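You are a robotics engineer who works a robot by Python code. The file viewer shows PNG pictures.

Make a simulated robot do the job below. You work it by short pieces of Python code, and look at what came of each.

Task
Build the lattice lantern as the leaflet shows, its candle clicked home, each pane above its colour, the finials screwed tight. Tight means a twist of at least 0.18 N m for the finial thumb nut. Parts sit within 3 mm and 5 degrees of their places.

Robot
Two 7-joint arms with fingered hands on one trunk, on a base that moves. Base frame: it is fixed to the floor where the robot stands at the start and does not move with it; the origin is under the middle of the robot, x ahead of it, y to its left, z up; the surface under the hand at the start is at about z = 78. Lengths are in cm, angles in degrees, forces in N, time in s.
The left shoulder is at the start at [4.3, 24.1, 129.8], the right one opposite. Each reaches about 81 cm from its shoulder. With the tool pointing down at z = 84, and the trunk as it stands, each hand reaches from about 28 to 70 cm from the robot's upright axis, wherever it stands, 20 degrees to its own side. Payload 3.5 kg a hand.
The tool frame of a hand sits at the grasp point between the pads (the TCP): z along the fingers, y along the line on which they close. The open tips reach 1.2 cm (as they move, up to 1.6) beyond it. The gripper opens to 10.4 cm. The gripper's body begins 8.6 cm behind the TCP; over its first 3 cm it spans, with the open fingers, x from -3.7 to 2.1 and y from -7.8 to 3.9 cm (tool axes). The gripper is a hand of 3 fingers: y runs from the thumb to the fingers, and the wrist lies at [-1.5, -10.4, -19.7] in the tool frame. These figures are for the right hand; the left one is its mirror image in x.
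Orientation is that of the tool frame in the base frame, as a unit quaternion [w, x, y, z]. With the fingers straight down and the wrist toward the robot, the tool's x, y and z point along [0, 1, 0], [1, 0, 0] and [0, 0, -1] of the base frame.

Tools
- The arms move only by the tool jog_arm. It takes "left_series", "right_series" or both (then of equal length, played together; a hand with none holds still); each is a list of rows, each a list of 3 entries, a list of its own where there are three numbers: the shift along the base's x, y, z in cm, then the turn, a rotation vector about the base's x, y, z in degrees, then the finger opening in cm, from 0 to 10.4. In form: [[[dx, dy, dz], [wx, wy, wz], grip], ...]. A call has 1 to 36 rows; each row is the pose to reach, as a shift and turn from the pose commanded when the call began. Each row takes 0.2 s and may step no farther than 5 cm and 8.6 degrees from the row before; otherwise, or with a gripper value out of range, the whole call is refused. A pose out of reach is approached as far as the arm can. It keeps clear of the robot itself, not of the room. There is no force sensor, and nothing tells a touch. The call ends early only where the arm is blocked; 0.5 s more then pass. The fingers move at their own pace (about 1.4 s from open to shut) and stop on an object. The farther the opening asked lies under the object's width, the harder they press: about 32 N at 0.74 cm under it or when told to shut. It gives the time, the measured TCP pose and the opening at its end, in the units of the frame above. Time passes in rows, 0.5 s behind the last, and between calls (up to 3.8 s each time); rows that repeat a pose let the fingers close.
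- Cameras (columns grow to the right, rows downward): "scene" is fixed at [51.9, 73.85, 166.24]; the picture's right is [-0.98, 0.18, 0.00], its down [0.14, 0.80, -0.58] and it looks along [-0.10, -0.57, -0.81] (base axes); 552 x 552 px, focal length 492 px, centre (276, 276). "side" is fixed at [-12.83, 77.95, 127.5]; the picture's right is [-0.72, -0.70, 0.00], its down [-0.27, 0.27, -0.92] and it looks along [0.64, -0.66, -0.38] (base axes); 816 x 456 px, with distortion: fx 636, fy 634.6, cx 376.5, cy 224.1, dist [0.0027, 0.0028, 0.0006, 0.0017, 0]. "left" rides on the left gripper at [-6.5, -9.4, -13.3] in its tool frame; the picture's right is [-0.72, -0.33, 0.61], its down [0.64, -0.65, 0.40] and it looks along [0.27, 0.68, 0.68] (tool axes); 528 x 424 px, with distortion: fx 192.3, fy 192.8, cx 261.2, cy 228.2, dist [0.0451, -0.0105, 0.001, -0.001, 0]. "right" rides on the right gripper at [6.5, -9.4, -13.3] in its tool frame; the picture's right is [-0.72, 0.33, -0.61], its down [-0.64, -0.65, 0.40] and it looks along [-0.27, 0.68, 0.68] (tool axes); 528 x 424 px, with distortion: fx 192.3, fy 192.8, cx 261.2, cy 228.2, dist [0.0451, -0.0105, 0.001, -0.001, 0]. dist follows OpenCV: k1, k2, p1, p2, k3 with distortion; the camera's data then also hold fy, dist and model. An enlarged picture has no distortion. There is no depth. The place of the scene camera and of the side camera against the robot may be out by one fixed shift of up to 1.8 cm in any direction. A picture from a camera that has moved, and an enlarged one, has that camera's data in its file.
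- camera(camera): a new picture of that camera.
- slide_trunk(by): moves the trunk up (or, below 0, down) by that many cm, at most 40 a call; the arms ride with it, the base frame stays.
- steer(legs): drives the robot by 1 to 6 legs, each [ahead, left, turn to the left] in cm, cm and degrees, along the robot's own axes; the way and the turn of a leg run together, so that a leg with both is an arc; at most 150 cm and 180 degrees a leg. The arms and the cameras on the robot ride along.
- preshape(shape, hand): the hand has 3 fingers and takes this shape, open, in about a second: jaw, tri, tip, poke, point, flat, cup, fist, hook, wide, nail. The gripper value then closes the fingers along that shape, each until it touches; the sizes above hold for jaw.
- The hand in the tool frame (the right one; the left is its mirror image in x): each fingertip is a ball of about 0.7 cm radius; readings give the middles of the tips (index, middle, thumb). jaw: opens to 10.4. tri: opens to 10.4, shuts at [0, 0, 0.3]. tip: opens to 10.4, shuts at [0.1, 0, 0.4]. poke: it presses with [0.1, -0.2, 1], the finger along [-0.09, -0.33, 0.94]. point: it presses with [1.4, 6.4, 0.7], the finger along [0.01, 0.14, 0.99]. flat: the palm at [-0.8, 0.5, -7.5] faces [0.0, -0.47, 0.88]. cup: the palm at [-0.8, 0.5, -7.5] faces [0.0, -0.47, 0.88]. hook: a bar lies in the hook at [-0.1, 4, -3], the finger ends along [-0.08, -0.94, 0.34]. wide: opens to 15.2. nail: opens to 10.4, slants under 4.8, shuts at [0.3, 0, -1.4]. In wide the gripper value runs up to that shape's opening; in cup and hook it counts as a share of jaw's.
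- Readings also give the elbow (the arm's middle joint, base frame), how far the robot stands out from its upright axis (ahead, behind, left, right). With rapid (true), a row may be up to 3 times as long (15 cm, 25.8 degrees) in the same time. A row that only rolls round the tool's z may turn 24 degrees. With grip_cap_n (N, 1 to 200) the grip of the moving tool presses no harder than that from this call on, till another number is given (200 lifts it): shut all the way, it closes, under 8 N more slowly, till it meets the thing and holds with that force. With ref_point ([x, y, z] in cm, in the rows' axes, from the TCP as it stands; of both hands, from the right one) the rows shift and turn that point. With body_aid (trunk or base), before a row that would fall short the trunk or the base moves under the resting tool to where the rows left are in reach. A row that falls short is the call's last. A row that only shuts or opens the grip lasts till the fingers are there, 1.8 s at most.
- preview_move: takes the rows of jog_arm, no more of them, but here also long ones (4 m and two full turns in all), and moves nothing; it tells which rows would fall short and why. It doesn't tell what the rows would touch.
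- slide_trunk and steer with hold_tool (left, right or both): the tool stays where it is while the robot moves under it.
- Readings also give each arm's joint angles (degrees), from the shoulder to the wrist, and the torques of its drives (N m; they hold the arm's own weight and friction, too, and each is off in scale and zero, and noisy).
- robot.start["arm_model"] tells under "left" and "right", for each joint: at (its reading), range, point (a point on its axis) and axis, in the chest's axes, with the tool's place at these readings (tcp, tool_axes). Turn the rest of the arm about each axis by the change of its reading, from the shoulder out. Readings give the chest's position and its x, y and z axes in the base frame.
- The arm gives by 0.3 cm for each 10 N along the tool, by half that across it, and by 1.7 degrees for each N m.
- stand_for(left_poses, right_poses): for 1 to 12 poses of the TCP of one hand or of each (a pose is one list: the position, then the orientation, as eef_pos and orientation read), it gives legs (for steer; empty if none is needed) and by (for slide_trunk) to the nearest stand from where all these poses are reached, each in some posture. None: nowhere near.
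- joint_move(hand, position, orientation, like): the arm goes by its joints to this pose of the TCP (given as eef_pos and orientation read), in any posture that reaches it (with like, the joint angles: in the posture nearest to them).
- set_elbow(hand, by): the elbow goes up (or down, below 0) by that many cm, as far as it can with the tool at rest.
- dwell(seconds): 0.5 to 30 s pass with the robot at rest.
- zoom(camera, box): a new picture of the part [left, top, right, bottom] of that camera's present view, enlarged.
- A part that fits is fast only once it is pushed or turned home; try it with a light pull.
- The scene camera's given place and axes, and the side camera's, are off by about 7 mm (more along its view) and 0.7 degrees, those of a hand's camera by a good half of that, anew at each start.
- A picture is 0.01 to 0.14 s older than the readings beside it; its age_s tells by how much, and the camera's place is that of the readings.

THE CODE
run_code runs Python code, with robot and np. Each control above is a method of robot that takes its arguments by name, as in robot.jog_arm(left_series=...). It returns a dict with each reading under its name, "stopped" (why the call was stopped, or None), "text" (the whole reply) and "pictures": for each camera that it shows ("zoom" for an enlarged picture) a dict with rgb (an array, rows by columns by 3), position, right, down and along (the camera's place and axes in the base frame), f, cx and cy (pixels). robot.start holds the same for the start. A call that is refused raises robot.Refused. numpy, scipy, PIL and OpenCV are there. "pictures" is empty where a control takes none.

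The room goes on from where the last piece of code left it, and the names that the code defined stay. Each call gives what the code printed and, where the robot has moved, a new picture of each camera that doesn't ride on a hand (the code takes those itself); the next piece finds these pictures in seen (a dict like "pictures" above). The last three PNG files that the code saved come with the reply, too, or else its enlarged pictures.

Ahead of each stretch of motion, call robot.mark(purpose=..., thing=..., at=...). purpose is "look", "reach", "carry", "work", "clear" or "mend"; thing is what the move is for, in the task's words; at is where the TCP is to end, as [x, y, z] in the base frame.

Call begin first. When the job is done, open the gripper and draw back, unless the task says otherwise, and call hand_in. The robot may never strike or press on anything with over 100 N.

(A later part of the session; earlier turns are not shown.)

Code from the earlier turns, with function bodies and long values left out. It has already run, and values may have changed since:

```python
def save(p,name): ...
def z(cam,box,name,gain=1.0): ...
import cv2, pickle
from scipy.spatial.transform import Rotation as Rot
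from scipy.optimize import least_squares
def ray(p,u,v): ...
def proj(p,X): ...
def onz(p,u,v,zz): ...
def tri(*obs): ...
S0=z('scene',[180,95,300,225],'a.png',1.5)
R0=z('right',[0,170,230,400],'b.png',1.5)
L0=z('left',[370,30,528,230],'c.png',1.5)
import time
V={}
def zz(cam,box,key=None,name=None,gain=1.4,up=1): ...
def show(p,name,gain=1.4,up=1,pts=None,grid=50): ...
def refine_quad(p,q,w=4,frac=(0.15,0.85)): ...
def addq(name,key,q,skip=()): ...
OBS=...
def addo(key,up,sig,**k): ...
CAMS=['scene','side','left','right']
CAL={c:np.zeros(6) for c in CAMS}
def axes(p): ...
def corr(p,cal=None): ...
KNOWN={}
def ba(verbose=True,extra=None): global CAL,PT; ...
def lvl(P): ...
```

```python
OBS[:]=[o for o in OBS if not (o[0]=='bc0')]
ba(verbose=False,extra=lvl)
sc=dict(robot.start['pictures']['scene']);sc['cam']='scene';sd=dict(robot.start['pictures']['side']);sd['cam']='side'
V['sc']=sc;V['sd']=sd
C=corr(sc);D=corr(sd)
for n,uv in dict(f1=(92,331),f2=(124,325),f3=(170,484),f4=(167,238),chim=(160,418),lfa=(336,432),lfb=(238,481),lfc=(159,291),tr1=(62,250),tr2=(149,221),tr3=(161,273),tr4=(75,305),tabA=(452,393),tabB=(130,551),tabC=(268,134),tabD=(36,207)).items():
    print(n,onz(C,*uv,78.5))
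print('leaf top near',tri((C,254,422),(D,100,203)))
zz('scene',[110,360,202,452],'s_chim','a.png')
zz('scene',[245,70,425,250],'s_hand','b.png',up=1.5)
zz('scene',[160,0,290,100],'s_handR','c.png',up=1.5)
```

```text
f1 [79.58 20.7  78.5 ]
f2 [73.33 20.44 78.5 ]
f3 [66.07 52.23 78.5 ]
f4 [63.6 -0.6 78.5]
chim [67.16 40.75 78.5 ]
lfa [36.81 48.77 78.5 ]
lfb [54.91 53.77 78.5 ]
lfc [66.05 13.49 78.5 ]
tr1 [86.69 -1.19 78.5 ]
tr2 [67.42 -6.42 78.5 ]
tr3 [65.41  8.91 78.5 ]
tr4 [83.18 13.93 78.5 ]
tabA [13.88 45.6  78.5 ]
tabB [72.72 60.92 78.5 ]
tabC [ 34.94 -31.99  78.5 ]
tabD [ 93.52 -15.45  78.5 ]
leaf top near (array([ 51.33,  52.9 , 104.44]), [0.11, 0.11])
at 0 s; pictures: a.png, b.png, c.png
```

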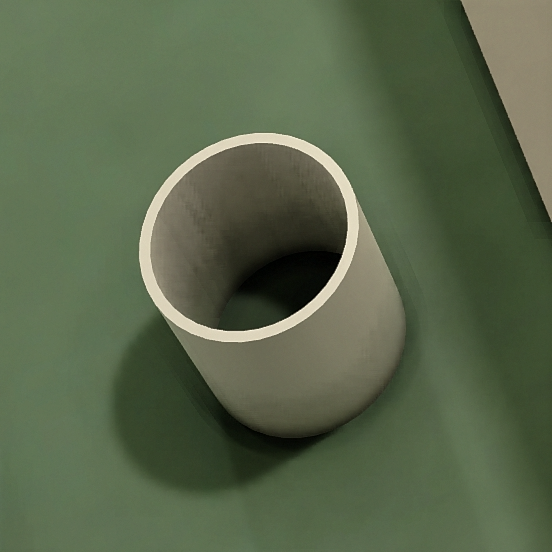

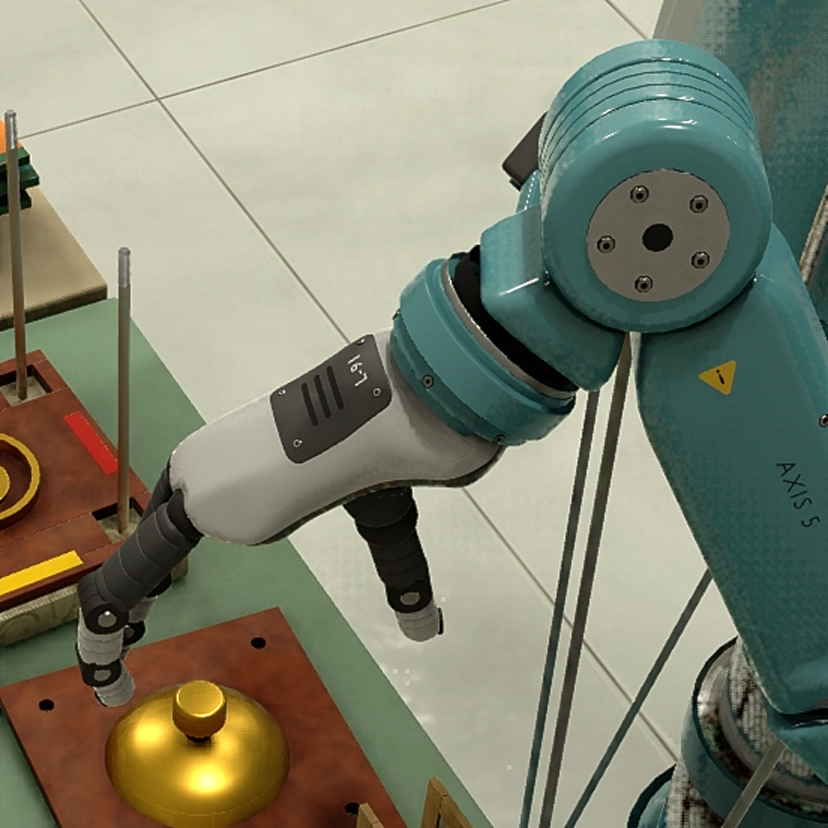

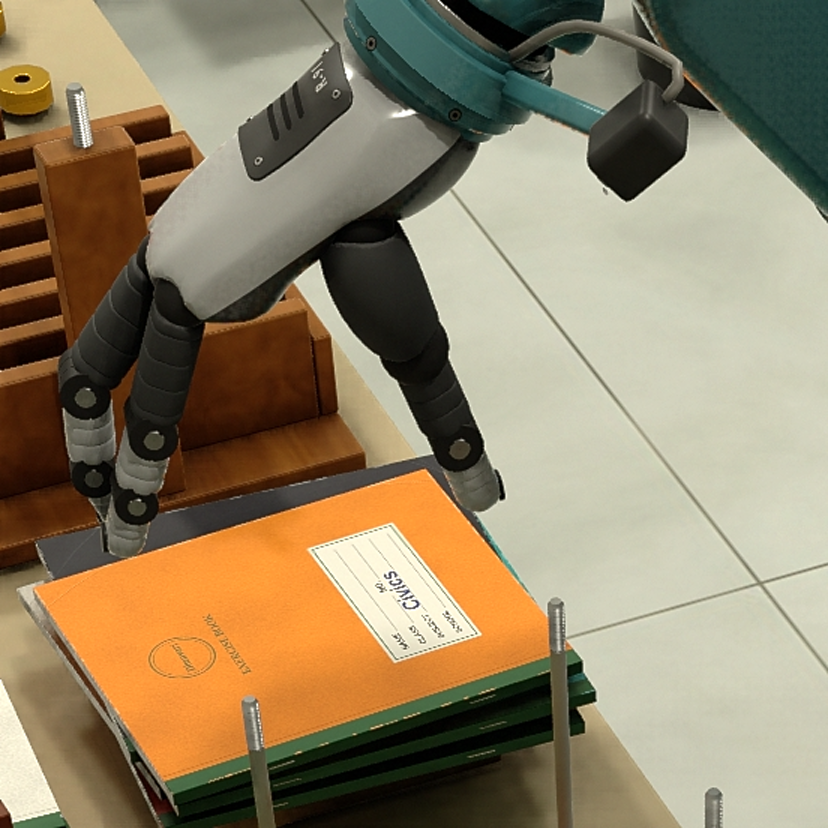

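```python
def circ(c,r,n=120,ax=None):
    a=np.linspace(0,2*np.pi,n,endpoint=False);return np.array(c)+r*np.stack([np.cos(a),np.sin(a),0*a],1)
p=corr(V['s_chim'])
top=[(139,250),(270,133),(359,222),(228,342),(175,170),(330,158),(320,305),(165,315)]
bot=[(405,320),(295,437),(240,418),(365,408),(400,355)]
from scipy.spatial import cKDTree
def rs(x):
    T=cKDTree(proj(p,circ([x[0],x[1],x[2]],x[3],2000)));B=cKDTree(proj(p,circ([x[0],x[1],78.2],x[3],2000)))
    return np.concatenate([T.query(top)[0],B.query(bot)[0]])
s=least_squares(rs,[67,40.7,86,3],diff_step=1e-4);print(s.x,s.fun)
AM=robot.start['arm_model']
def fk(h,q,chest):
    m=AM[h];R=np.eye(3);t=np.zeros(3);pts=[];axs=[]
    for i in range(7):
        a=np.array(m['axis'][i]);a=a/np.linalg.norm(a);pp=np.array(m['point'][i])
        pts.append(R@pp+t);axs.append(R@a)
        th=np.radians(q[i]-m['at'][i]);K=np.array([[0,-a[2],a[1]],[a[2],0,-a[0]],[-a[1],a[0],0]])
        Ri=np.eye(3)+np.sin(th)*K+(1-np.cos(th))*K@K
        t=R@(pp-Ri@pp)+t;R=R@Ri
    cp,cR=chest
    return cp+cR@(R@np.array(m['tcp'])+t),cR@R@np.array(m['tool_axes']).T,cp+np.array(pts)@cR.T,np.array(axs)@cR.T
def chest_of(r): return np.array(r['chest position']),np.array(r['chest axes']).T
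CH0=chest_of(robot.start)
print(fk('left',robot.start['left_joint angles'],CH0))
def Rdown(yaw): # yaw: direction of the tool's y in the base
    return Rot.from_euler('z',yaw,degrees=True).as_matrix()@np.array([[0,1,0],[1,0,0],[0,0,-1.]])
def quat(R):
    q=Rot.from_matrix(R).as_quat();return [float(q[3]),*map(float,q[:3])]
def Rq(q): return Rot.from_quat([*q[1:],q[0]]).as_matrix()
for P in ([67,41,85],[79.6,20.7,80],[66,52,80],[90,20,80],[60,20,50],[60,20,30]):
    r=robot.stand_for(left_poses=[[*P,*quat(Rdown(0))]]);print(P,r['text'])
zz('side',[0,260,200,456],'d_left','a.png')
zz('scene',[150,440,400,552],'s_left','b.png')
zz('side',[500,230,816,456],'d_rob','c.png')
```

```text
[67.06 40.29 86.5   2.99] [0.49 0.13 0.73 0.79 0.53 0.72 0.8  0.35 0.15 1.14 2.4  0.21 0.3 ]
(array([ 37.07,  17.48, 102.58]), array([[-0.,  1., -0.],
       [ 1.,  0.,  0.],
       [ 0., -0., -1.]]), array([[  4.34,  17.36, 129.74],
       [  4.34,  24.06, 129.74],
       [  5.7 ,  25.6 , 120.93],
       [ 11.59,  28.32, 100.63],
       [ 18.07,  25.05, 106.57],
       [ 26.64,  18.98, 122.31],
       [ 29.94,  18.99, 117.92]]), array([[ 0.  , -1.  ,  0.  ],
       [ 0.99,  0.  ,  0.15],
       [-0.15, -0.17,  0.97],
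       [-0.28, -0.94, -0.21],
       [-0.45,  0.32, -0.83],
       [-0.28, -0.94, -0.21],
       [-0.6 , -0.  ,  0.8 ]]))
[67, 41, 85] legs: []
by: -30.0
[79.6, 20.7, 80] legs: [[7.5, 0.0, 0.0], [0.0, 0.0, -15.0]]
by: -20.0
[66, 52, 80] legs: [[7.5, 7.5, 0.0]]
by: -20.0
[90, 20, 80] legs: [[15.0, 7.5, 0.0], [0.0, 0.0, -60.0]]
by: -10.0
[60, 20, 50] legs: []
by: -30.0
[60, 20, 30] legs: [[0.0, 15.0, 0.0], [0.0, 0.0, -60.0]]
by: -30.0
at 0 s; pictures: scene, side, a.png, b.png, c.png
```

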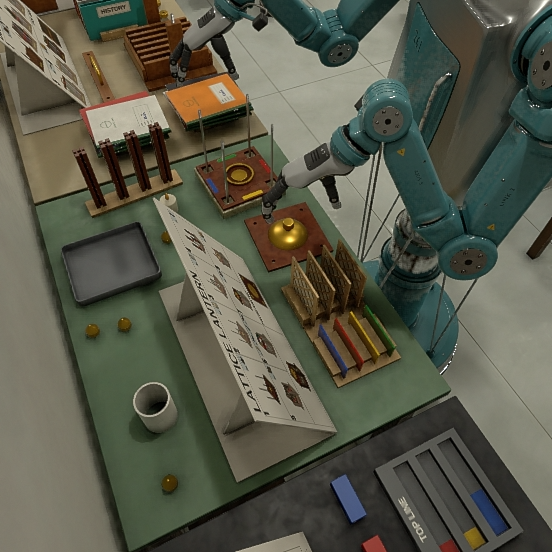

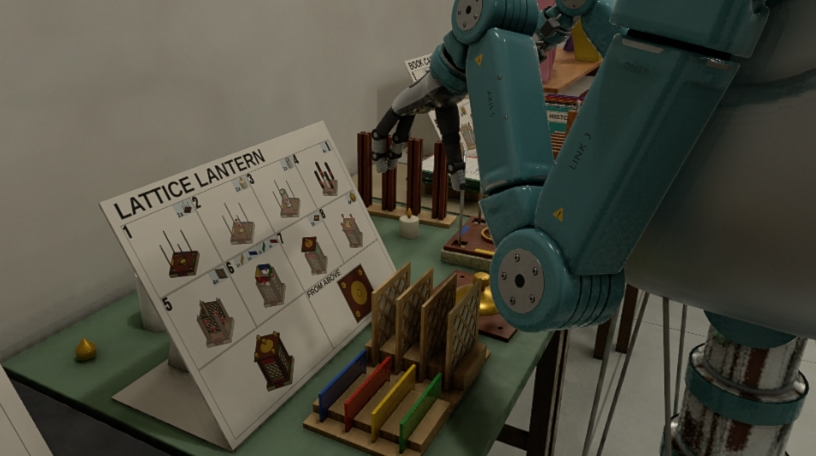

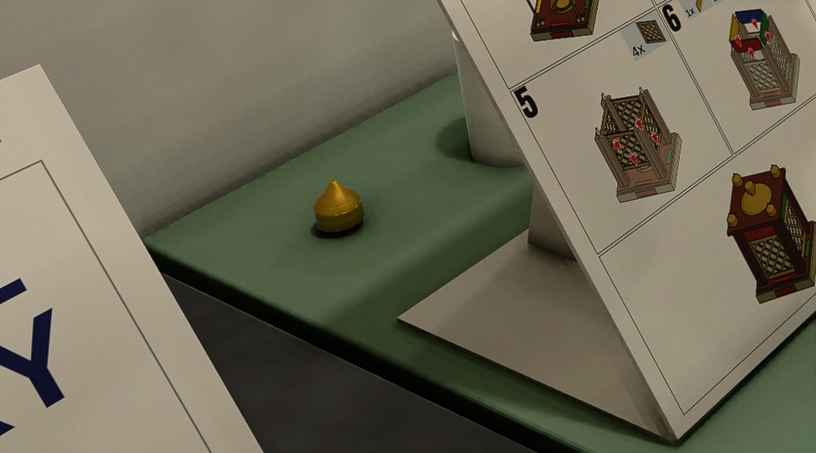

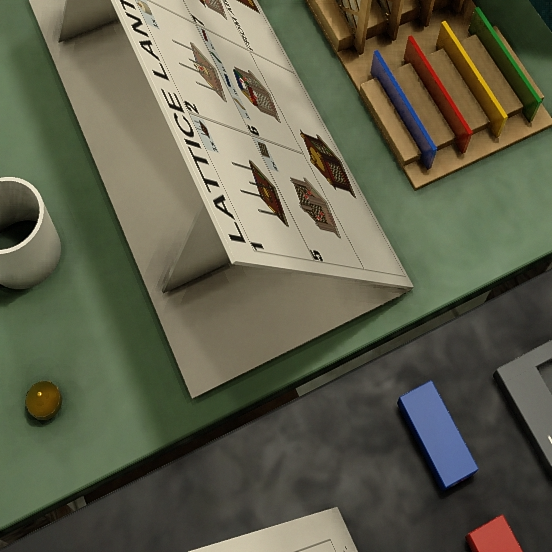

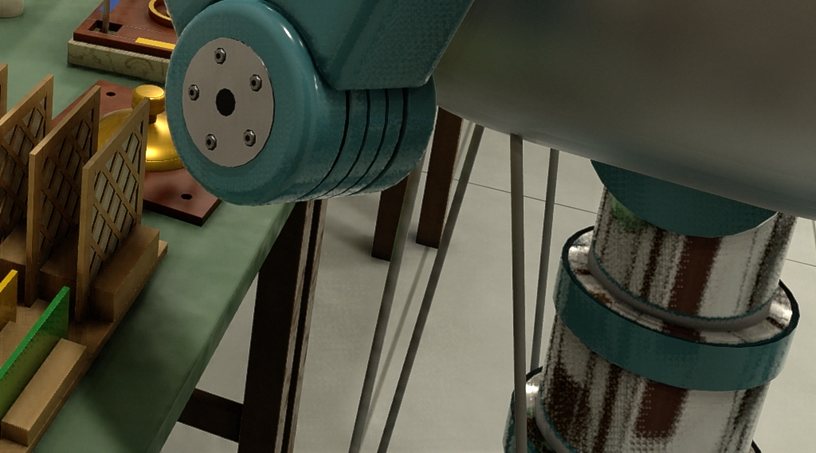

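```python
zz('scene',[330,130,530,400],'s_rob','a.png',up=1.6,gain=1.6)
zz('left',[400,300,528,424],'l_rob','b.png',gain=1.8)
p=corr(V['s_left']);print('leaflet2 top corner',tri((p,337,507),(corr(V['d_left']),40,64)))
print('f3 tip',tri((p,39,394),(corr(V['d_left']),334,180)))
print('leaflet top',tri((p,231,263),(D,100,203)), 'foot',tri((p,413,288),(corr(V['d_left']),676,443)),'rear',tri((p,191,397),(corr(V['d_left']),398,319)))
```

```text
leaflet2 top corner (array([ 47.83,  66.64, 101.5 ]), [0.89, 0.89])
f3 tip (array([65.99, 52.31, 81.26]), [0.03, 0.03])
leaflet top (array([ 51.25,  52.87, 104.48]), [0.06, 0.06]) foot (array([36.64, 48.92, 78.33]), [0.09, 0.09]) rear (array([55.2 , 53.89, 78.19]), [0.1, 0.1])
at 0 s; pictures: a.png, b.png
```

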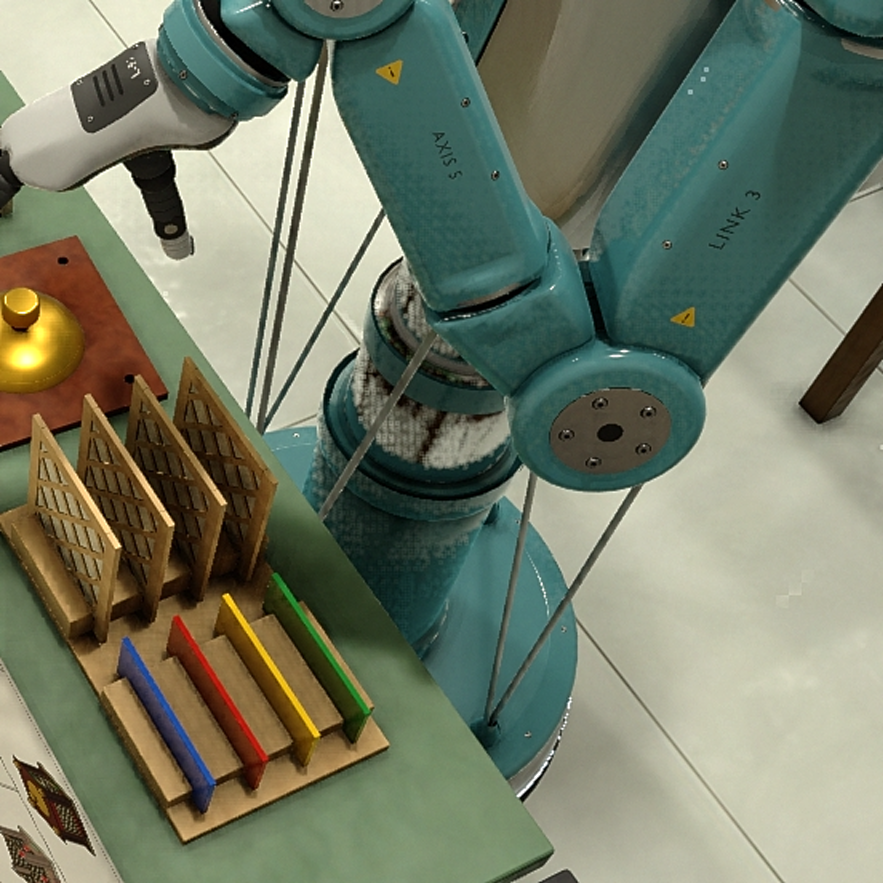

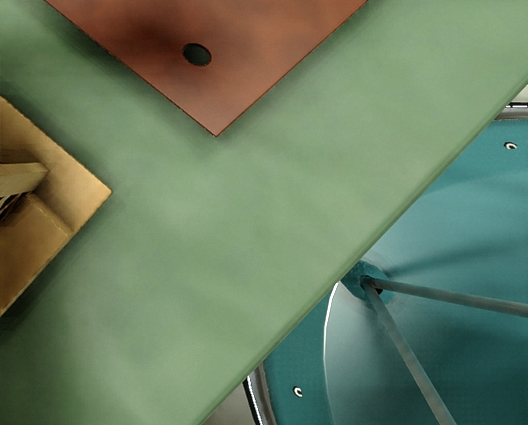

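```python
r=robot.preview_move(right_series=[[[12,12,-10],[0,0,20],6],[[12.8,12,-23],[0,0,20],6]]);print(r)
r=robot.preview_move(right_series=[[[0,0,12],[0,0,18],6]]);print(r['text'])
r=robot.preview_move(left_series=[[[10,-20,12],[0,0,-72],6]]);print(r['text'])
```

```text
{'stopped': None, 'text': 'every row is in reach\nright fingertips at the last pose, as now bent (base frame): [[67.6, -6.6, 80.3], [68.3, -8.2, 80.2], [56.8, -11.2, 80.4]]', 'every row is in reach': '', 'right fingertips at the last pose, as now bent (base frame)': [[67.6, -6.6, 80.3], [68.3, -8.2, 80.2], [56.8, -11.2, 80.4]], 'pictures': {}}
every row is in reach
right fingertips at the last pose, as now bent (base frame): [[54.9, -18.8, 115.3], [55.5, -20.4, 115.2], [43.9, -23.0, 115.4]]
every row is in reach
left fingertips at the last pose, as now bent (base frame): [[48.3, -8.2, 114.4], [49.9, -7.8, 114.3], [45.2, 3.1, 114.5]]
at 0 s; pictures: scene, side
```

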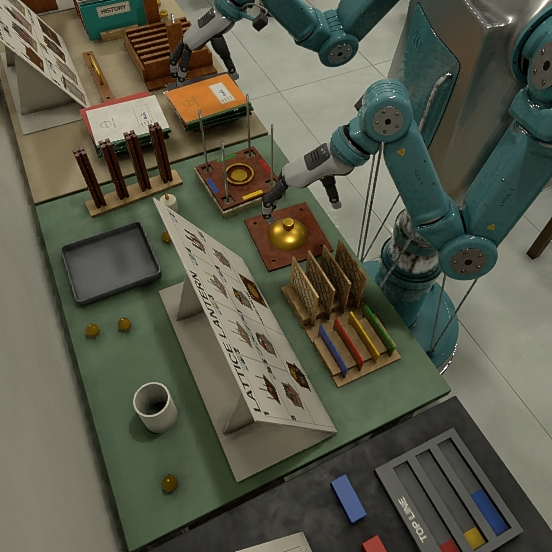

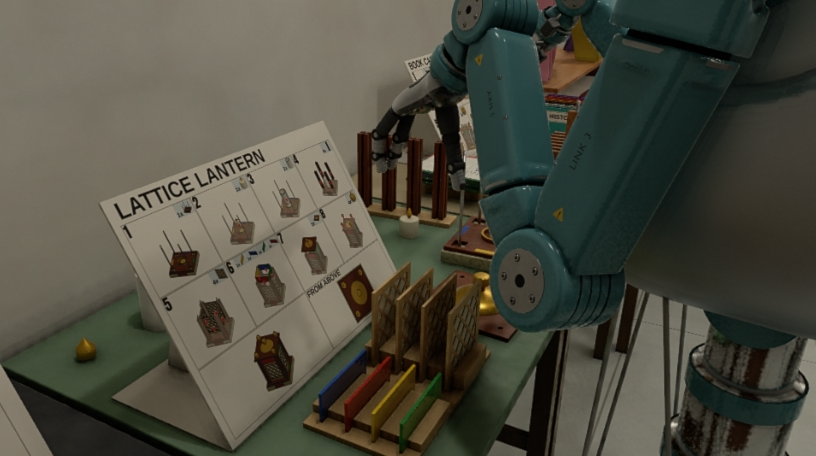

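```python
def Rz(a): return Rot.from_euler('z',a,degrees=True).as_matrix()
def chest_at(x,y,hd,dz=0):
    return np.array([x,y,0])+Rz(hd)@(CH0[0]+[0,0,dz]),Rz(hd)@CH0[1]
def ik(h,P,R,chest,q0,null=None,iters=60):
    rng=np.array(AM[h]['range']);q=np.array(q0,float)
    for it in range(iters):
        p,Rr,pts,axs=fk(h,q,chest)
        e=np.concatenate([P-p,20*Rot.from_matrix(R@Rr.T).as_rotvec()])
        J=np.concatenate([np.cross(axs,p-pts).T,20*axs.T])
        Ji=J.T@np.linalg.inv(J@J.T+1.0*np.eye(6))
        dq=Ji@e
        if null is not None and it<iters-8:
            dq=dq+(np.eye(7)-np.linalg.pinv(J)@J)@null(q)
        m=np.abs(dq).max()
        if m>.3: dq*=.3/m
        q=np.clip(q+np.degrees(dq),rng[:,0],rng[:,1])
        if null is None and np.linalg.norm(e)<.02: break
    p,Rr,pts,axs=fk(h,q,chest)
    return q,np.linalg.norm(np.concatenate([P-p,20*Rot.from_matrix(R@Rr.T).as_rotvec()]))
def margin(h,q):
    rng=np.array(AM[h]['range']);return np.minimum(q-rng[:,0],rng[:,1]-q).min()
def swivel(h,P,R,chest,q0,step=0.12,n=14):
    # walk the self-motion both ways
    q,e=ik(h,P,R,chest,q0)
    if e>.1:
        for s in ([40,60,-30,70,0,-60,0],[60,40,30,60,60,-60,40],[20,80,-60,80,-60,-60,-40]):
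            q,e=ik(h,P,R,chest,s)
            if e<.1: break
        else: return []
    out=[q]
    for sg in (1,-1):
        qq=q.copy();prev=None
        for k in range(n):
            p,Rr,pts,axs=fk(h,qq,chest);J=np.concatenate([np.cross(axs,p-pts).T,20*axs.T])
            v=np.linalg.svd(J)[2][-1]
            if prev is None: v=v*np.sign(v[2])*sg
            elif v@prev<0: v=-v
            prev=v
            q2,e=ik(h,P,R,chest,qq+np.degrees(step*v*2),iters=10)
            if e>.1 or np.abs(q2-qq).max()<1: break
            qq=q2;out.append(qq)
    return out
def quadpts(a,b,c,d,s=1.0):
    a,b,c,d=map(lambda x:np.array(x,float),(a,b,c,d))
    n=int(np.linalg.norm(b-a)/s)+2;m=int(np.linalg.norm(d-a)/s)+2
    U,W=np.meshgrid(np.linspace(0,1,n),np.linspace(0,1,m));U=U.ravel()[:,None];W=W.ravel()[:,None]
    return (1-W)*((1-U)*a+U*b)+W*((1-U)*d+U*c)
def seg(a,b,s=.5):
    a=np.array(a,float);b=np.array(b,float);return a+(b-a)*np.linspace(0,1,int(np.linalg.norm(b-a)/s)+2)[:,None]
lA=np.array([62,12.45,104.7]);lB=np.array([51.25,52.87,104.6]);lC=np.array([36.64,48.92,78.3]);lD=lC+(lA-lB)
TU=np.array([0.9665,0.2568,0]);TV=np.array([-0.2568,0.9665,0])
OB={}
OB['leaflet']=np.concatenate([quadpts(lA,lB,lC,lD),seg(lA-2*TU+5*TV-[0,0,3],[64.5,19,78.3]),seg(lB-2*TU-5*TV-[0,0,3],[56.7,48,78.3])])
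l2=np.array([47.8,66.0,102.5])
OB['leaflet2']=quadpts(l2,l2+42*TV,l2+42*TV-15*TU-[0,0,26],l2-15*TU-[0,0,26])
OB['wall']=quadpts(88*TU-60*TV+[0,0,78],88*TU+80*TV+[0,0,78],88*TU+80*TV+[0,0,140],88*TU-60*TV+[0,0,140],2)
OB['lattices']=np.concatenate([quadpts(PT[f'L{i}n'],PT[f'L{i}p'],PT[f'L{i}p']-[0,0,11],PT[f'L{i}n']-[0,0,11]) for i in range(4)])
for i in range(4): OB[f'post{i}']=np.concatenate([seg(PT[f'P{i}']+d,PT[f'P{i}']+d-[0,0,16]) for d in (Rz(19)@[1.1,1.1,0],Rz(19)@[-1.1,1.1,0],Rz(19)@[1.1,-1.1,0],Rz(19)@[-1.1,-1.1,0])])
# lantern frame
names=[a+str(i) for a in 'YBGR' for i in range(4) if a+str(i) in PT]
def stripmodel(n,d,L=2.5,W=.5):
    k='BYRG'.index(n[0]);i=int(n[1]);return Rz(90*k)@np.array([d+(W if i<2 else -W),(-L if i in(0,3) else L),0])
def fitlantern(P=None):
    P=P or PT;nm=[n for n in names if n in P]
    s=least_squares(lambda x:np.concatenate([Rz(x[3])@stripmodel(n,x[4],x[5],x[6])+x[:3]-P[n] for n in nm]),[45,-14.5,81.5,18,7,2.5,.5]);return s.x,np.abs(s.fun).max()
LX,e=fitlantern();print('lantern',LX,e)
LC=LX[:3].copy();PHI=LX[3]
def LP(a,b,zv): return np.array([*(LC+Rz(PHI)@[a,b,0])[:2],zv])
for n in ('rodYB','rodBG','bc1','bc2'): print(n,Rz(-PHI)@(PT[n]-LC))
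OB['rods']=np.concatenate([seg(LP(a,b,81),LP(a,b,98.6)) for a in(-5.8,5.8) for b in (-5.8,5.8)])
def armballs(h,q,chest,hand=True):
    p,R,pts,axs=fk(h,q,chest);sx=1 if h=='right' else -1
    B=[]
    for x in seg(pts[1],pts[3],3): B.append([*x,5.2])
    for x in seg(pts[3],pts[5],2): B.append([*x,4.5])
    for x in seg(pts[5],pts[6],2): B.append([*x,4.0])
    if hand:
        for t,r_ in (([-1.2,-4,-12],3),([-.8,-1,-10],2.8),([-.5,1.5,-8.5],2.5),([6.9,-10.3,-14.2],2.0),([4,-8.5,-15],1),([0,-4.5,-6],1.6)):
            B.append([*(p+R@[sx*t[0],t[1],t[2]]),r_])
    return np.array(B)
_T={}
def clear(h,q,chest,obs,hand=True):
    B=armballs(h,q,chest,hand);o={}
    for n in obs:
        if n not in _T or _T[n][0] is not OB[n]: _T[n]=(OB[n],cKDTree(OB[n]))
        o[n]=round(float((_T[n][1].query(B[:,:3])[0]-B[:,3]).min()),1)
    return o
t=time.time()
for base in [(8,10,-30,0),(8,10,-45,0),(6,16,-30,0),(6,16,-45,0),(8,10,-45,8),(10,5,-45,0),(6,16,-15,0)]:
    ch=chest_at(*base)
    for yaw in (-75,-45,-15,15):
        Q=swivel('left',np.array([67.06,40.29,84.6]),Rdown(yaw),ch,AM['left']['at'])
        if Q:
            c=[min(clear('left',q,ch,['leaflet','leaflet2','wall']).values()) for q in Q];i=np.argmax(c)
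            print(base,yaw,'best',c[i],'worst',min(c),Q[i].round(),fk('left',Q[i],ch)[2][3])
        else: print(base,yaw,'no')
print(time.time()-t)
```

```text
lantern [ 45.02 -14.47  81.47  18.27   7.08   2.5    0.5 ] 0.01486090047137445
rodYB [ 5.77  5.87 17.09]
rodBG [ 5.77 -5.75 17.05]
bc1 [ 7.97 -7.88  0.02]
bc2 [-8.03 -8.   -0.12]
(8, 10, -30, 0) -75 best 4.2 worst -3.6 [  50.   75.  -92.   56.  160.  -47. -107.] [ 44.51  49.52 122.43]
(8, 10, -30, 0) -45 best 1.6 worst -4.3 [ 46.  83. -92.  76. 164. -17. -86.] [ 42.23  52.24 125.02]
(8, 10, -30, 0) -15 best -1.4 worst -4.2 [ 33.  86. -79.  90.  18. -14.  83.] [ 41.3   53.04 125.58]
(8, 10, -30, 0) 15 best -3.0 worst -4.4 [ 37.  82. -79.  97.  20. -42. 106.] [ 42.11  52.19 124.35]
(8, 10, -45, 0) -75 best 4.2 worst -4.0 [ -52.   73.   12.   61.  156.  -48. -110.] [ 45.02  48.11 122.86]
(8, 10, -45, 0) -45 best 0.7 worst -4.1 [-63.  62.  31.  80. 132. -25. -71.] [ 39.47  51.04 122.36]
(8, 10, -45, 0) -15 best -1.9 worst -4.2 [-66.  57.  33.  94.  47. -17.  35.] [ 37.12  51.86 122.18]
(8, 10, -45, 0) 15 best -3.3 worst -4.3 [ 72.  19. 131. 102. -18. -61. -95.] [ 54.21  14.54 117.62]
(6, 16, -30, 0) -75 best 4.2 worst -3.8 [ 59.  70. -99.  59. 155. -42. -99.] [ 44.38  53.36 122.13]
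(6, 16, -30, 0) -45 best 1.7 worst -4.1 [  59.   78. -101.   78.  139.  -12.  -58.] [ 42.42  56.14 124.14]
(6, 16, -30, 0) -15 best -1.3 worst -4.2 [  60.   79. -102.   91.   22.  -22.   82.] [ 42.13  56.5  124.48]
(6, 16, -30, 0) 15 best -2.9 worst -4.3 [  65.   74. -107.   95.   24.  -48.  109.] [ 43.83  54.58 123.8 ]
(6, 16, -45, 0) -75 best 4.2 worst -4.3 [ -40.   76.    4.   67.  149.  -42. -100.] [ 44.64  52.78 122.51]
(6, 16, -45, 0) -45 best 1.6 worst -4.1 [-64.  72.  23.  84. 137. -14. -64.] [ 42.15  55.04 124.27]
(6, 16, -45, 0) -15 best -1.5 worst -4.3 [-63.  68.  25.  97.  25. -21.  67.] [ 40.32  55.91 123.34]
(6, 16, -45, 0) 15 best -2.9 worst -4.3 [-60.  78.  16. 103.  16. -46. 111.] [ 44.29  53.65 124.79]
(8, 10, -45, 8) -75 best 4.2 worst 1.0 [  -9.   62.  -22.   35.  151.  -57. -118.] [ 46.06  43.05 122.59]
(8, 10, -45, 8) -45 best 1.6 worst -2.8 [ -36.   64.   -5.   61.  164.  -24. -101.] [ 42.77  47.58 125.74]
(8, 10, -45, 8) -15 best -1.3 worst -4.2 [-45.  69.  -8.  77. -41.  -9. 136.] [ 43.41  48.31 128.28]
(8, 10, -45, 8) 15 best -2.9 worst -4.4 [-40.  69. -10.  86.   2. -34. 117.] [ 43.76  47.81 127.61]
(10, 5, -45, 0) -75 best 4.2 worst -3.2 [ -56.   71.   13.   55.  161.  -55. -118.] [ 45.9   43.81 122.71]
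(10, 5, -45, 0) -45 best 0.3 worst -4.2 [-63.  55.  35.  74. 133. -33. -79.] [ 38.59  46.78 121.31]
(10, 5, -45, 0) -15 best -2.2 worst -4.2 [-65.  48.  38.  90.  74. -18.  -0.] [ 35.07  47.51 120.96]
(10, 5, -45, 0) 15 best -3.2 worst -4.2 [ 66.  25. 132. 100. -19. -67. -96.] [ 56.5   13.58 115.92]
(6, 16, -15, 0) -75 best 2.9 worst -1.4 [  73.   42. -117.   36.  164.  -51. -101.] [ 42.5   49.88 119.77]
(6, 16, -15, 0) -45 best 1.3 worst -4.3 [  81.   51. -128.   64.  160.  -16.  -70.] [ 41.26  54.34 123.62]
(6, 16, -15, 0) -15 best -1.4 worst -4.4 [  85.   52. -132.   78.   31.  -17.   84.] [ 41.35  54.63 124.9 ]
(6, 16, -15, 0) 15 best -3.0 worst -4.1 [  87.   46. -134.   82.   34.  -41.  112.] [ 43.03  51.87 125.19]
4.845662355422974
at 0 s; pictures: none, as the robot has not moved
```

```python
ob=['leaflet','leaflet2','wall','rods','lattices','post0','post1']
def report(h,base,poses,ob=ob):
    ch=chest_at(*base);s=''
    for n,(P,yaw) in poses.items():
        Q=swivel(h,np.array(P,float),Rdown(yaw),ch,AM[h]['at'])
        if not Q: s+=f'\n   {n}: NO';continue
        c=np.array([min(clear(h,q,ch,ob).values()) for q in Q]);m=np.array([margin(h,q) for q in Q]);ez=np.array([fk(h,q,ch)[2][3][2] for q in Q])
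        ok=(c>1.5)&(m>5)
        s+=f'\n   {n}: j4 {Q[0][3]:.0f} clr {c.max():.1f} margin {m.max():.0f} ok {ok.sum()}/{len(Q)}'+(f' elbowz {ez[ok].min():.0f}-{ez[ok].max():.0f} of {ez.min():.0f}-{ez.max():.0f}' if ok.any() else '')
    print(base,s)
poses=dict(candle=([62.4,-9.2,80.5],-72),seat=([45,-14.5,84],-76),hover=([45,-14.5,103],-72),chim=([67,40.3,84.8],-75),chimup=([67,40.3,114],-75),over=([55,15,114],-75))
for base in [(6,14,-30,0),(6,14,-40,0),(8,10,-35,4),(6,14,-35,6),(4,18,-35,0)]: report('left',base,poses)
zz('right',[135,180,195,240],'r_cand','a.png')
zz('side',[380,195,440,245],'d_cand','b.png')
zz('left',[425,90,528,170],'l_seat','c.png')
```

```text
(6, 14, -30, 0) 
   candle: j4 22 clr 3.6 margin 20 ok 23/27 elbowz 112-116 of 112-116
   seat: j4 73 clr 0.0 margin 33 ok 0/17
   hover: j4 96 clr 10.4 margin 39 ok 16/17 elbowz 107-142 of 107-142
   chim: j4 56 clr 4.2 margin 54 ok 8/27 elbowz 117-122 of 107-123
   chimup: j4 81 clr 6.9 margin 37 ok 11/13 elbowz 118-130 of 117-130
   over: j4 122 clr 14.9 margin 22 ok 14/15 elbowz 112-135 of 110-135
(6, 14, -40, 0) 
   candle: j4 53 clr 3.6 margin 50 ok 16/24 elbowz 106-121 of 106-121
   seat: j4 85 clr 0.0 margin 47 ok 0/19
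   hover: j4 107 clr 10.4 margin 37 ok 17/18 elbowz 105-141 of 105-141
   chim: j4 63 clr 4.2 margin 49 ok 7/24 elbowz 115-123 of 105-124
   chimup: j4 86 clr 6.9 margin 21 ok 6/8 elbowz 118-126 of 116-127
   over: j4 131 clr 14.9 margin 13 ok 11/13 elbowz 112-129 of 110-130
(8, 10, -35, 4) 
   candle: j4 49 clr 3.6 margin 45 ok 22/24 elbowz 109-121 of 109-121
   seat: j4 83 clr 0.0 margin 44 ok 0/18
   hover: j4 111 clr 10.4 margin 33 ok 17/18 elbowz 107-143 of 107-143
   chim: j4 49 clr 4.2 margin 47 ok 9/24 elbowz 116-123 of 110-124
   chimup: j4 85 clr 6.9 margin 25 ok 6/9 elbowz 120-129 of 119-131
   over: j4 133 clr 14.9 margin 11 ok 10/13 elbowz 112-132 of 110-133
(6, 14, -35, 6) 
   candle: NO
   seat: j4 66 clr 0.0 margin 35 ok 0/18
   hover: j4 98 clr 10.4 margin 45 ok 16/18 elbowz 110-142 of 110-144
   chim: j4 42 clr 4.2 margin 40 ok 10/24 elbowz 117-123 of 113-123
   chimup: j4 85 clr 6.9 margin 33 ok 8/10 elbowz 120-133 of 118-134
   over: j4 127 clr 14.9 margin 17 ok 14/15 elbowz 113-136 of 111-136
(4, 18, -35, 0) 
   candle: NO
   seat: j4 64 clr 0.0 margin 32 ok 0/16
   hover: j4 89 clr 10.4 margin 40 ok 15/17 elbowz 108-140 of 108-142
   chim: j4 59 clr 4.2 margin 57 ok 8/27 elbowz 117-122 of 106-123
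   chimup: j4 83 clr 6.9 margin 36 ok 10/12 elbowz 118-129 of 116-129
   over: j4 120 clr 14.9 margin 24 ok 14/15 elbowz 112-135 of 110-135
at 0 s; pictures: a.png, b.png, c.png
```

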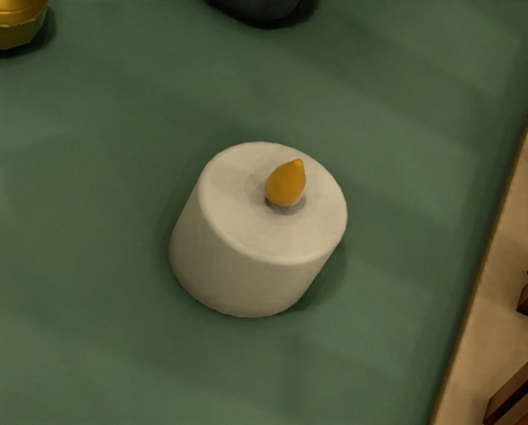

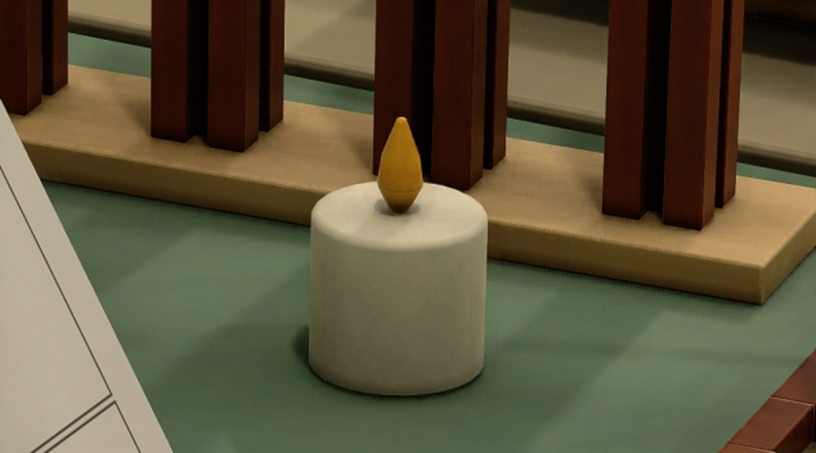

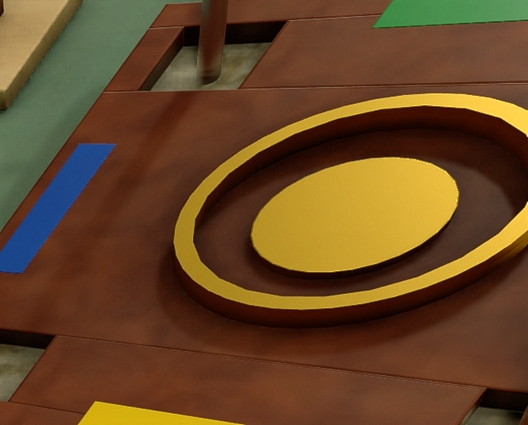

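```python
def fitcirc(obs,x0,fix={}):
    def rs(x):
        x=x.copy()
        for k,v in fix.items(): x[k]=v
        r=[]
        for key,pts in obs:
            p=corr(V[key]) if isinstance(key,str) else key
            for u,v in pts: r.append(np.linalg.norm(onz(p,u,v,x[2])[:2]-x[:2])-x[3])
        return np.array(r)
    s=least_squares(rs,x0);x=s.x
    for k,v in fix.items(): x[k]=v
    return x,np.abs(s.fun).max().round(2)
print('disc',fitcirc([('l_seat',[(251,235),(385,157),(459,193),(325,271),(410,248)]),('s_base',[(248,241),(295,207),(343,239),(296,273)]),('r_base',[(248,215),(303,171),(333,198),(276,244)])],[45,-14.5,82,1.9]))
print('ring out',fitcirc([('l_seat',[(174,245),(440,93),(290,309)]),('s_base',[(382,229),(297,170),(297,293)]),('r_base',[(206,222),(312,140),(367,190),(262,278)])],[45,-14.5,82,3.5]))
print('ring in',fitcirc([('l_seat',[(193,238),(430,106),(300,297)]),('s_base',[(371,229),(297,177),(297,286)])],[45,-14.5,82,3.2]))
print('candle foot',fitcirc([('d_cand',[(395,395),(330,380),(465,378),(309,360),(484,357)]),('r_cand',[(170,255),(245,317),(200,302),(290,308)])],[62.4,-9.2,78.2,1.9]))
print('candle top',fitcirc([('d_cand',[(398,181),(311,215),(487,216)]),('r_cand',[(347,212),(255,142),(320,168)])],[62.4,-9.2,81.7,1.9]))
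print('flame',tri((corr(V['d_cand']),402,118),(corr(V['r_cand']),298,161)))
for n,o in dict(YB=[('s_base',228,403),('l_base',148,300),('d_base',297,273),('r_base',229,82)],BG=[('s_base',107,219),('l_base',286,111),('r_base',426,138)]).items():
    X,e=tri(*[(corr(V[k]),u,v) for k,u,v in o]);print(n,X,e,Rz(-PHI)@(X-LC))
p=corr(V['s_hand']);P0=np.array(robot.start['left_eef_pos']);R0_=Rq(robot.start['left_orientation'])
pts=[]
for s_ in (0,4,5.5,7):
    c=np.array([1.5,-10.4+.602*s_,-19.7+.799*s_])
    pts.append(P0+R0_@c)
    if s_>5: pts+=[P0+R0_@(c+3.7*(np.cos(a)*np.array([1,0,0])+np.sin(a)*np.array([0,.799,-.602]))) for a in np.linspace(0,6.28,24)]
pts+=[P0+R0_@t for t in np.array(robot.start['left_fingertips'])]
show(p,'a.png',up=1.5,pts=proj(p,np.array(pts)))
```

```text
disc (array([ 45.02, -14.49,  81.74,   1.89]), np.float64(0.05))
ring out (array([ 45.03, -14.5 ,  82.21,   3.52]), np.float64(0.03))
ring in (array([ 45.05, -14.5 ,  82.19,   3.1 ]), np.float64(0.01))
candle foot (array([62.48, -9.19, 78.37,  1.91]), np.float64(0.13))
candle top (array([62.39, -9.14, 81.8 ,  1.86]), np.float64(0.09))
flame (array([62.4 , -9.13, 83.99]), [0.01, 0.01])
YB [48.72 -7.14 80.78] [0.1, 0.13, 0.17, 0.08] [ 5.81  5.8  -0.69]
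BG [ 52.31 -18.13  80.71] [0.05, 0.06, 0.02] [ 5.78 -5.76 -0.76]
at 0 s; pictures: a.png
```

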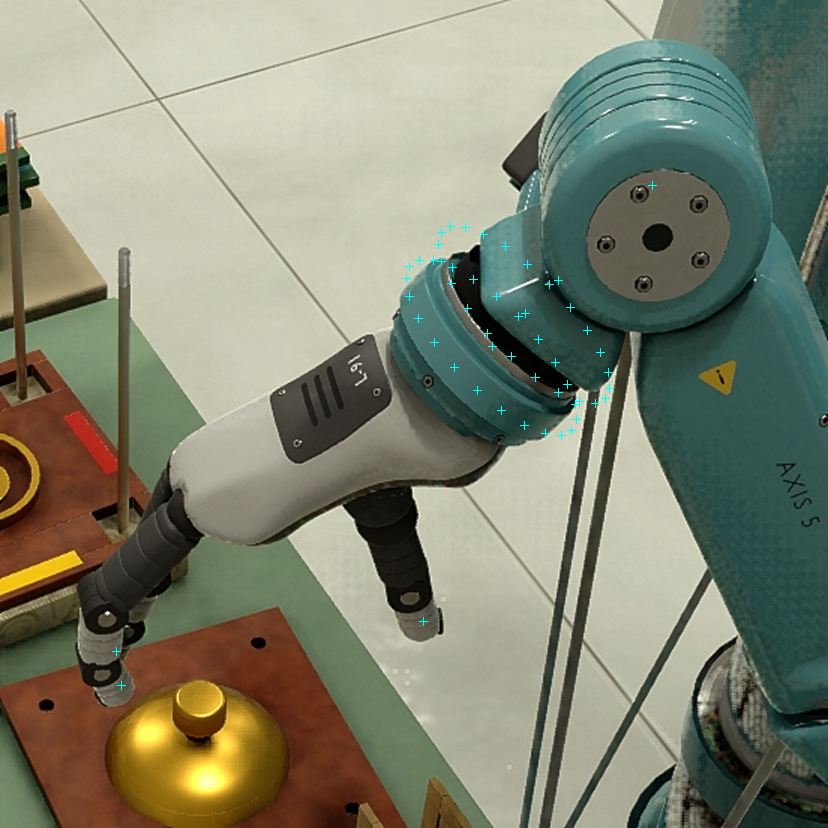

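```python
ST=dict(robot.start)
def upd(r):
    global ST
    for k,v in r.items():
        if k not in('pictures',): ST[k]=v
    if r.get('stopped'): print('STOPPED:',r['stopped'])
    return r
def pose(h): return np.array(ST[h+'_eef_pos'],float),Rq(ST[h+'_orientation'])
def yawof(R): return float(np.degrees(np.arctan2(R[1,1],R[0,1])))
def stat(h):
    P,R=pose(h);print(h,'t',ST['time'],'P',P,'yaw %.2f'%yawof(R),'ztilt',np.degrees(R[:2,2]),'w',ST[h+'_width'],'elbow',ST[h+'_elbow'],'\n   q',ST[h+'_joint angles'],'tau',ST[h+'_joint torques'],'\n   tips',ST[h+'_fingertips'],'chest',ST['chest position'],'base',ST['robot x, y, heading'])
GR={'left':10.4,'right':10.4}
def plan(h,wps,v=4.0,w=7.0,acc=1.3,start=None):
    """wps: dicts P,R,g,r(blend radius),v(speed limit of the leg to it). Gives absolute poses, one per row."""
    P0,R0=start or pose(h)
    K=[np.concatenate([P0,[0,0,0],[GR[h]]])];vs=[];rs=[0];Rl=R0;rv=np.zeros(3)
    for q in wps:
        P=np.array(q.get('P',K[-1][:3]),float)
        if q.get('R') is not None:
            rv=Rot.from_matrix(q['R']@R0.T).as_rotvec(degrees=True)
        K.append(np.concatenate([P,rv,[q.get('g',K[-1][6])]]));vs.append(q.get('v',v));rs.append(q.get('r',4))
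    K=np.array(K);Wt=np.array([1,1,1,v/w,v/w,v/w,0])
    def ln(d): return max(np.linalg.norm(d[:3]),np.linalg.norm(d[3:6])*v/w,1e-3)
    pts=[K[0]];lim=[vs[0]];n=len(K)
    for i in range(1,n):
        L=ln(K[i]-K[i-1])
        if i<n-1:
            L2=ln(K[i+1]-K[i]);ra=min(rs[i],L*(.5 if i>1 else .9));rb=min(rs[i],L2*(.5 if i<n-2 else .9))
            A=K[i]+(K[i-1]-K[i])*ra/L;B=K[i]+(K[i+1]-K[i])*rb/L2
        else: A=K[i]
        s=pts[-1]
        for t in np.linspace(0,1,int(ln(A-s)/.05)+2)[1:]: pts.append(s+(A-s)*t);lim.append(vs[i-1])
        if i<n-1 and ra>0:
            for t in np.linspace(0,1,int((ra+rb)/.05)+2)[1:]:
                pts.append((1-t)**2*A+2*t*(1-t)*K[i]+t*t*B);lim.append(vs[i-1]*(1-t)+vs[i]*t)
    pts=np.array(pts);ds=np.array([ln(d) for d in np.diff(pts,axis=0)]);vv=np.array(lim,float);vv[0]=min(vv[0],.3);vv[-1]=min(vv[-1],.1)
    for i in range(1,len(vv)): vv[i]=min(vv[i],np.sqrt(vv[i-1]**2+2*acc*ds[i-1]))
    for i in range(len(vv)-2,-1,-1): vv[i]=min(vv[i],np.sqrt(vv[i+1]**2+2*acc*.7*ds[i]))
    T=np.concatenate([[0],np.cumsum(ds/((vv[1:]+vv[:-1])/2))]);N=max(1,int(np.ceil(T[-1])))
    S=np.stack([np.interp(np.linspace(0,T[-1],N+1)[1:],T,pts[:,k]) for k in range(7)],1)
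    return [(s[:3],Rot.from_rotvec(s[3:6],degrees=True).as_matrix()@R0,float(np.clip(s[6],0,15))) for s in S],(P0,R0)
def rel(seq,st):
    return [[(P-st[0]).round(3).tolist(),Rot.from_matrix(R@st[1].T).as_rotvec(degrees=True).round(3).tolist(),round(g,2)] for P,R,g in seq]
def run(h,seq,st,**kw):
    while seq:
        n=len(seq) if len(seq)<=36 else min(36,(len(seq)+1)//2)
        part,seq=seq[:n],seq[n:]
        r=upd(robot.jog_arm(**{h+'_series':rel(part,st)},**kw));GR[h]=part[-1][2];st=part[-1][:2]
        if r.get('stopped'): print(r['text']);return r
    return r
def go(h,wps,v=4.0,w=7.0,acc=1.3,hold=0,check=True,**kw):
    seq,st=plan(h,wps,v,w,acc);seq=seq+[seq[-1]]*hold
    if check and len(seq)<=36:
        pr=robot.preview_move(**{h+'_series':rel(seq,st)})
        if not pr['text'].startswith('every row'): print('PREVIEW',pr['text']);raise RuntimeError('out of reach')
    r=run(h,seq,st,**kw);P,R=pose(h)
    print('rows',len(seq),'err',P-seq[-1][0],Rot.from_matrix(R@seq[-1][1].T).as_rotvec(degrees=True));return r
def grip(h,g,**kw):
    r=upd(robot.jog_arm(**{h+'_series':[[[0,0,0],[0,0,0],g]]},**kw));GR[h]=g;return r
def drive(x,y,hd,**kw):
    x0,y0,h0=ST['robot x, y, heading'];dh=hd-h0;a=np.radians(dh)/2
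    d=Rz(-h0-dh/2)@[x-x0,y-y0,0]*(a/np.sin(a) if abs(a)>1e-6 else 1)
    r=upd(robot.steer(legs=[[float(d[0]),float(d[1]),float(dh)]],**kw));print('base',ST['robot x, y, heading']);return r
robot.mark(purpose='reach',thing='candle',at=[47,2.8,102.6])
r=drive(7,12,-38);print(r['text'])
```

```text
base [7.5, 12.07, -39.1]
time: 2.1
left_eef_pos: [47.01, 2.42, 102.71]
left_orientation: [-0.001, 0.902, 0.431, 0.0]
left_width: 10.37
left_shape: jaw
left_fingertips: [[-0.53, 5.77, 0.25], [1.03, 5.86, 0.4], [0.04, -5.88, 0.19]]
left_joint angles: [12.6, 9.8, -18.2, 142.8, -0.3, -113.2, 20.4]
left_joint torques: [4.9, 0.33, 0.82, 3.57, -0.14, 0.66, -0.02]
left_elbow: [34.09, 26.67, 100.84]
right_eef_pos: [32.46, -35.49, 103.58]
right_orientation: [-0.001, 0.902, 0.431, 0.001]
right_width: 10.36
right_shape: jaw
right_fingertips: [[0.61, 5.85, 0.36], [-1.07, 5.87, 0.42], [-0.01, -5.88, 0.26]]
right_joint angles: [29.6, 12.7, -11.8, 116.6, 10.2, -102.7, 16.5]
right_joint torques: [14.38, 1.31, 1.48, 3.21, -0.11, 0.6, 0.03]
right_elbow: [3.76, -23.48, 104.61]
trunk travel left (down, up): [-39.4, 36.0]
robot x, y, heading: [7.5, 12.07, -39.1]
stands out: [57.2, 24.0, 34.4, 36.1]
chest position: [9.11, 10.68, 130.1]
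chest axes: [[0.7756, -0.6278, -0.0651], [0.6292, 0.7773, 0.0002], [0.0505, -0.0411, 0.9979]]
at 2 s; pictures: scene, side
```

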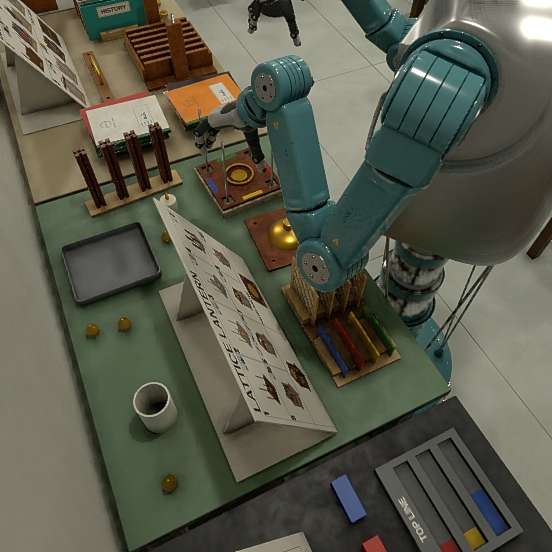

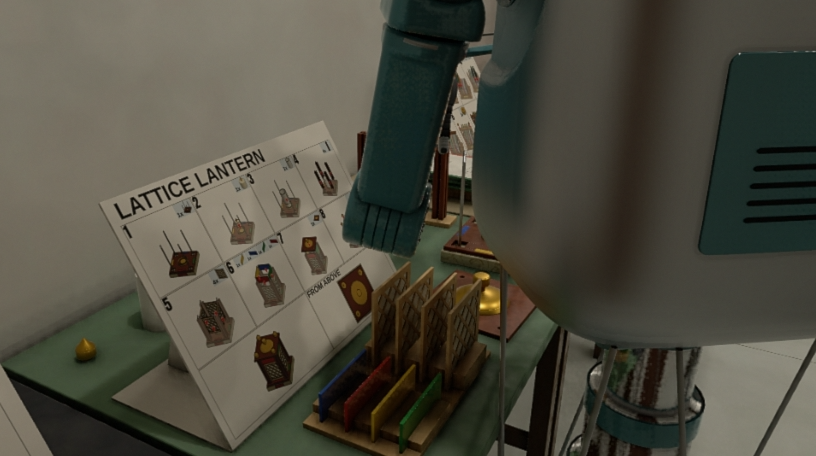

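```python
def campic(cam):
    p=robot.camera(camera=cam)['pictures'][cam];p['cam']=cam;return p
def zat(cam,X,size=None,key=None,name=None,pad=8,raw=None,**kw):
    """enlarged picture round the 3D points X"""
    p=corr(raw or campic(cam));uv=np.atleast_2d(proj(p,X));H,W=p['rgb'].shape[:2]
    lo=uv.min(0)-pad;hi=uv.max(0)+pad;c=(lo+hi)/2
    if size: lo=c-[size/2,size/2*H/W];hi=c+[size/2,size/2*H/W]
    sz=hi-lo;lo=np.clip(lo,0,np.maximum([W,H]-sz,0));hi=np.minimum(lo+sz,[W,H])
    return zz(cam,[lo[0],lo[1],hi[0],hi[1]],key,name,**kw)
SM={n:[LC+Rz(PHI)@stripmodel(n+str(i),7.08) for i in range(4)] for n in 'YBGR'}
def findstrip(p,n):
    im=np.asarray(p['rgb']).astype(float);r,g,b=im[...,0],im[...,1],im[...,2]
    m={'Y':(r>1.9*b+10)&(g>1.7*b+8)&(g>.62*r),'B':(b>1.5*r)&(b>1.15*g),'G':(g>1.7*r)&(g>1.3*b),'R':(r>3.3*g)&(r>3*b)&(r>70)}[n]
    q0=proj(corr(p),np.array(SM[n]));H,W=m.shape
    if (q0<3).any() or (q0>[W-3,H-3]).any(): return None
    nl,lab,stt,cen=cv2.connectedComponentsWithStats(m.astype('uint8'));A=cv2.contourArea(q0.astype('float32'))
    c=[i for i in range(1,nl) if .7*A<stt[i,4]<1.3*A and np.linalg.norm(cen[i]-q0.mean(0))<1.2*np.sqrt(A)]
    if not c: return None
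    q=refine_quad(p,q0+cen[c[0]]-q0.mean(0),w=4);d=q-q0
    if np.abs(d-d.mean(0)).max()>max(3,.08*np.sqrt(A)): return None
    return q
NV=[0]
def strips(cam,add=True,which='YBGR'):
    raw=campic(cam);H,W=raw['rgb'].shape[:2];out={}
    for n in which:
        X=np.array(SM[n]);pc=corr(raw)
        if ((X-pc['position'])@pc['along']).min()<2: continue
        uv=proj(pc,X)
        if (uv<4).any() or (uv>[W-4,H-4]).any(): continue
        p=zat(cam,X,size=max(W/6,np.ptp(uv,axis=0).max()*1.7),raw=raw);q=findstrip(p,n)
        if q is None: continue
        e=np.array([onz(corr(p),*q[i],LC[2])-X[i] for i in range(4)]).mean(0)[:2];out[n]=e
        if add:
            NV[0]+=1;k=f'v{NV[0]}';V[k]={a:b for a,b in p.items() if a!='rgb'}
            for i in range(4): OBS.append((n+str(i),k,q[i][0],q[i][1],2.0 if cam in('left','right') else 1.0))
    print(cam,'strip offsets',out);return out
strips('left');strips('right');strips('scene',add=False)
show(campic('left'),'a.png');show(campic('right'),'b.png')
```

```text
left strip offsets {'Y': array([ 0.02, -0.43]), 'B': array([-0.04, -0.43]), 'G': array([-0.02, -0.42])}
right strip offsets {}
scene strip offsets {'Y': array([0.01, 0.  ]), 'B': array([-0.01, -0.01])}
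at 2 s; pictures: a.png, b.png
```

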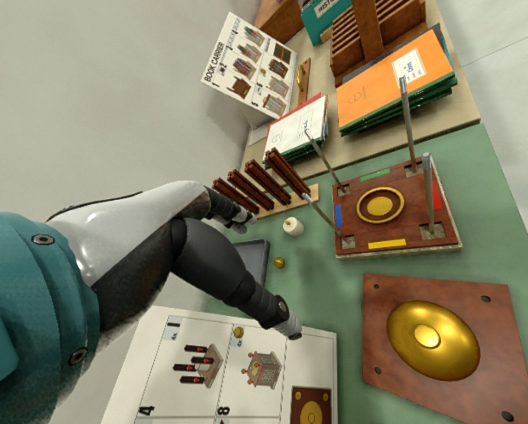

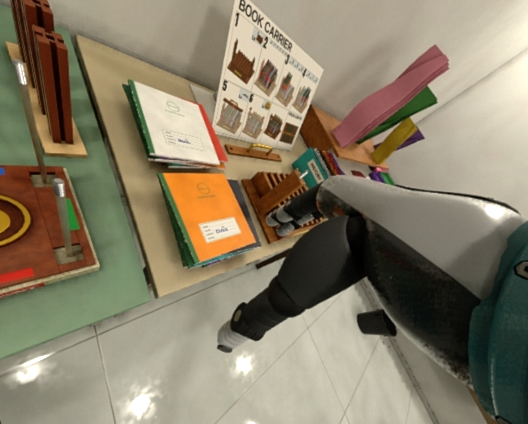

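```python
raw=campic('left')
def look(cam,names,key,name,up=1.5,**kw):
    X=np.array([PT[n] for n in names]);p=zat(cam,X,key=key,**kw);uv=np.atleast_2d(proj(corr(p),X))
    show(p,name,up=up);print(key,{n:tuple(((q+.5)*up-.5).round().astype(int).tolist()) for n,q in zip(names,uv)})
look('left',['P0','P1','P2','P3','flame','rodYB','rodBG'],'l2a','a.png')
look('left',['rh0','rh1','rh2','rh3','rc0','knob'],'l2b','b.png')
zz('right',[0,0,130,290],'r2a','c.png',up=2)
```

```text
l2a {'P0': (448, 189), 'P1': (321, 256), 'P2': (215, 312), 'P3': (121, 362), 'flame': (544, 589), 'rodYB': (659, 438), 'rodBG': (668, 48)}
l2b {'rh0': (171, 110), 'rh1': (596, 155), 'rh2': (680, 620), 'rh3': (173, 444), 'rc0': (119, 58), 'knob': (363, 306)}
at 2 s; pictures: a.png, b.png, c.png
```

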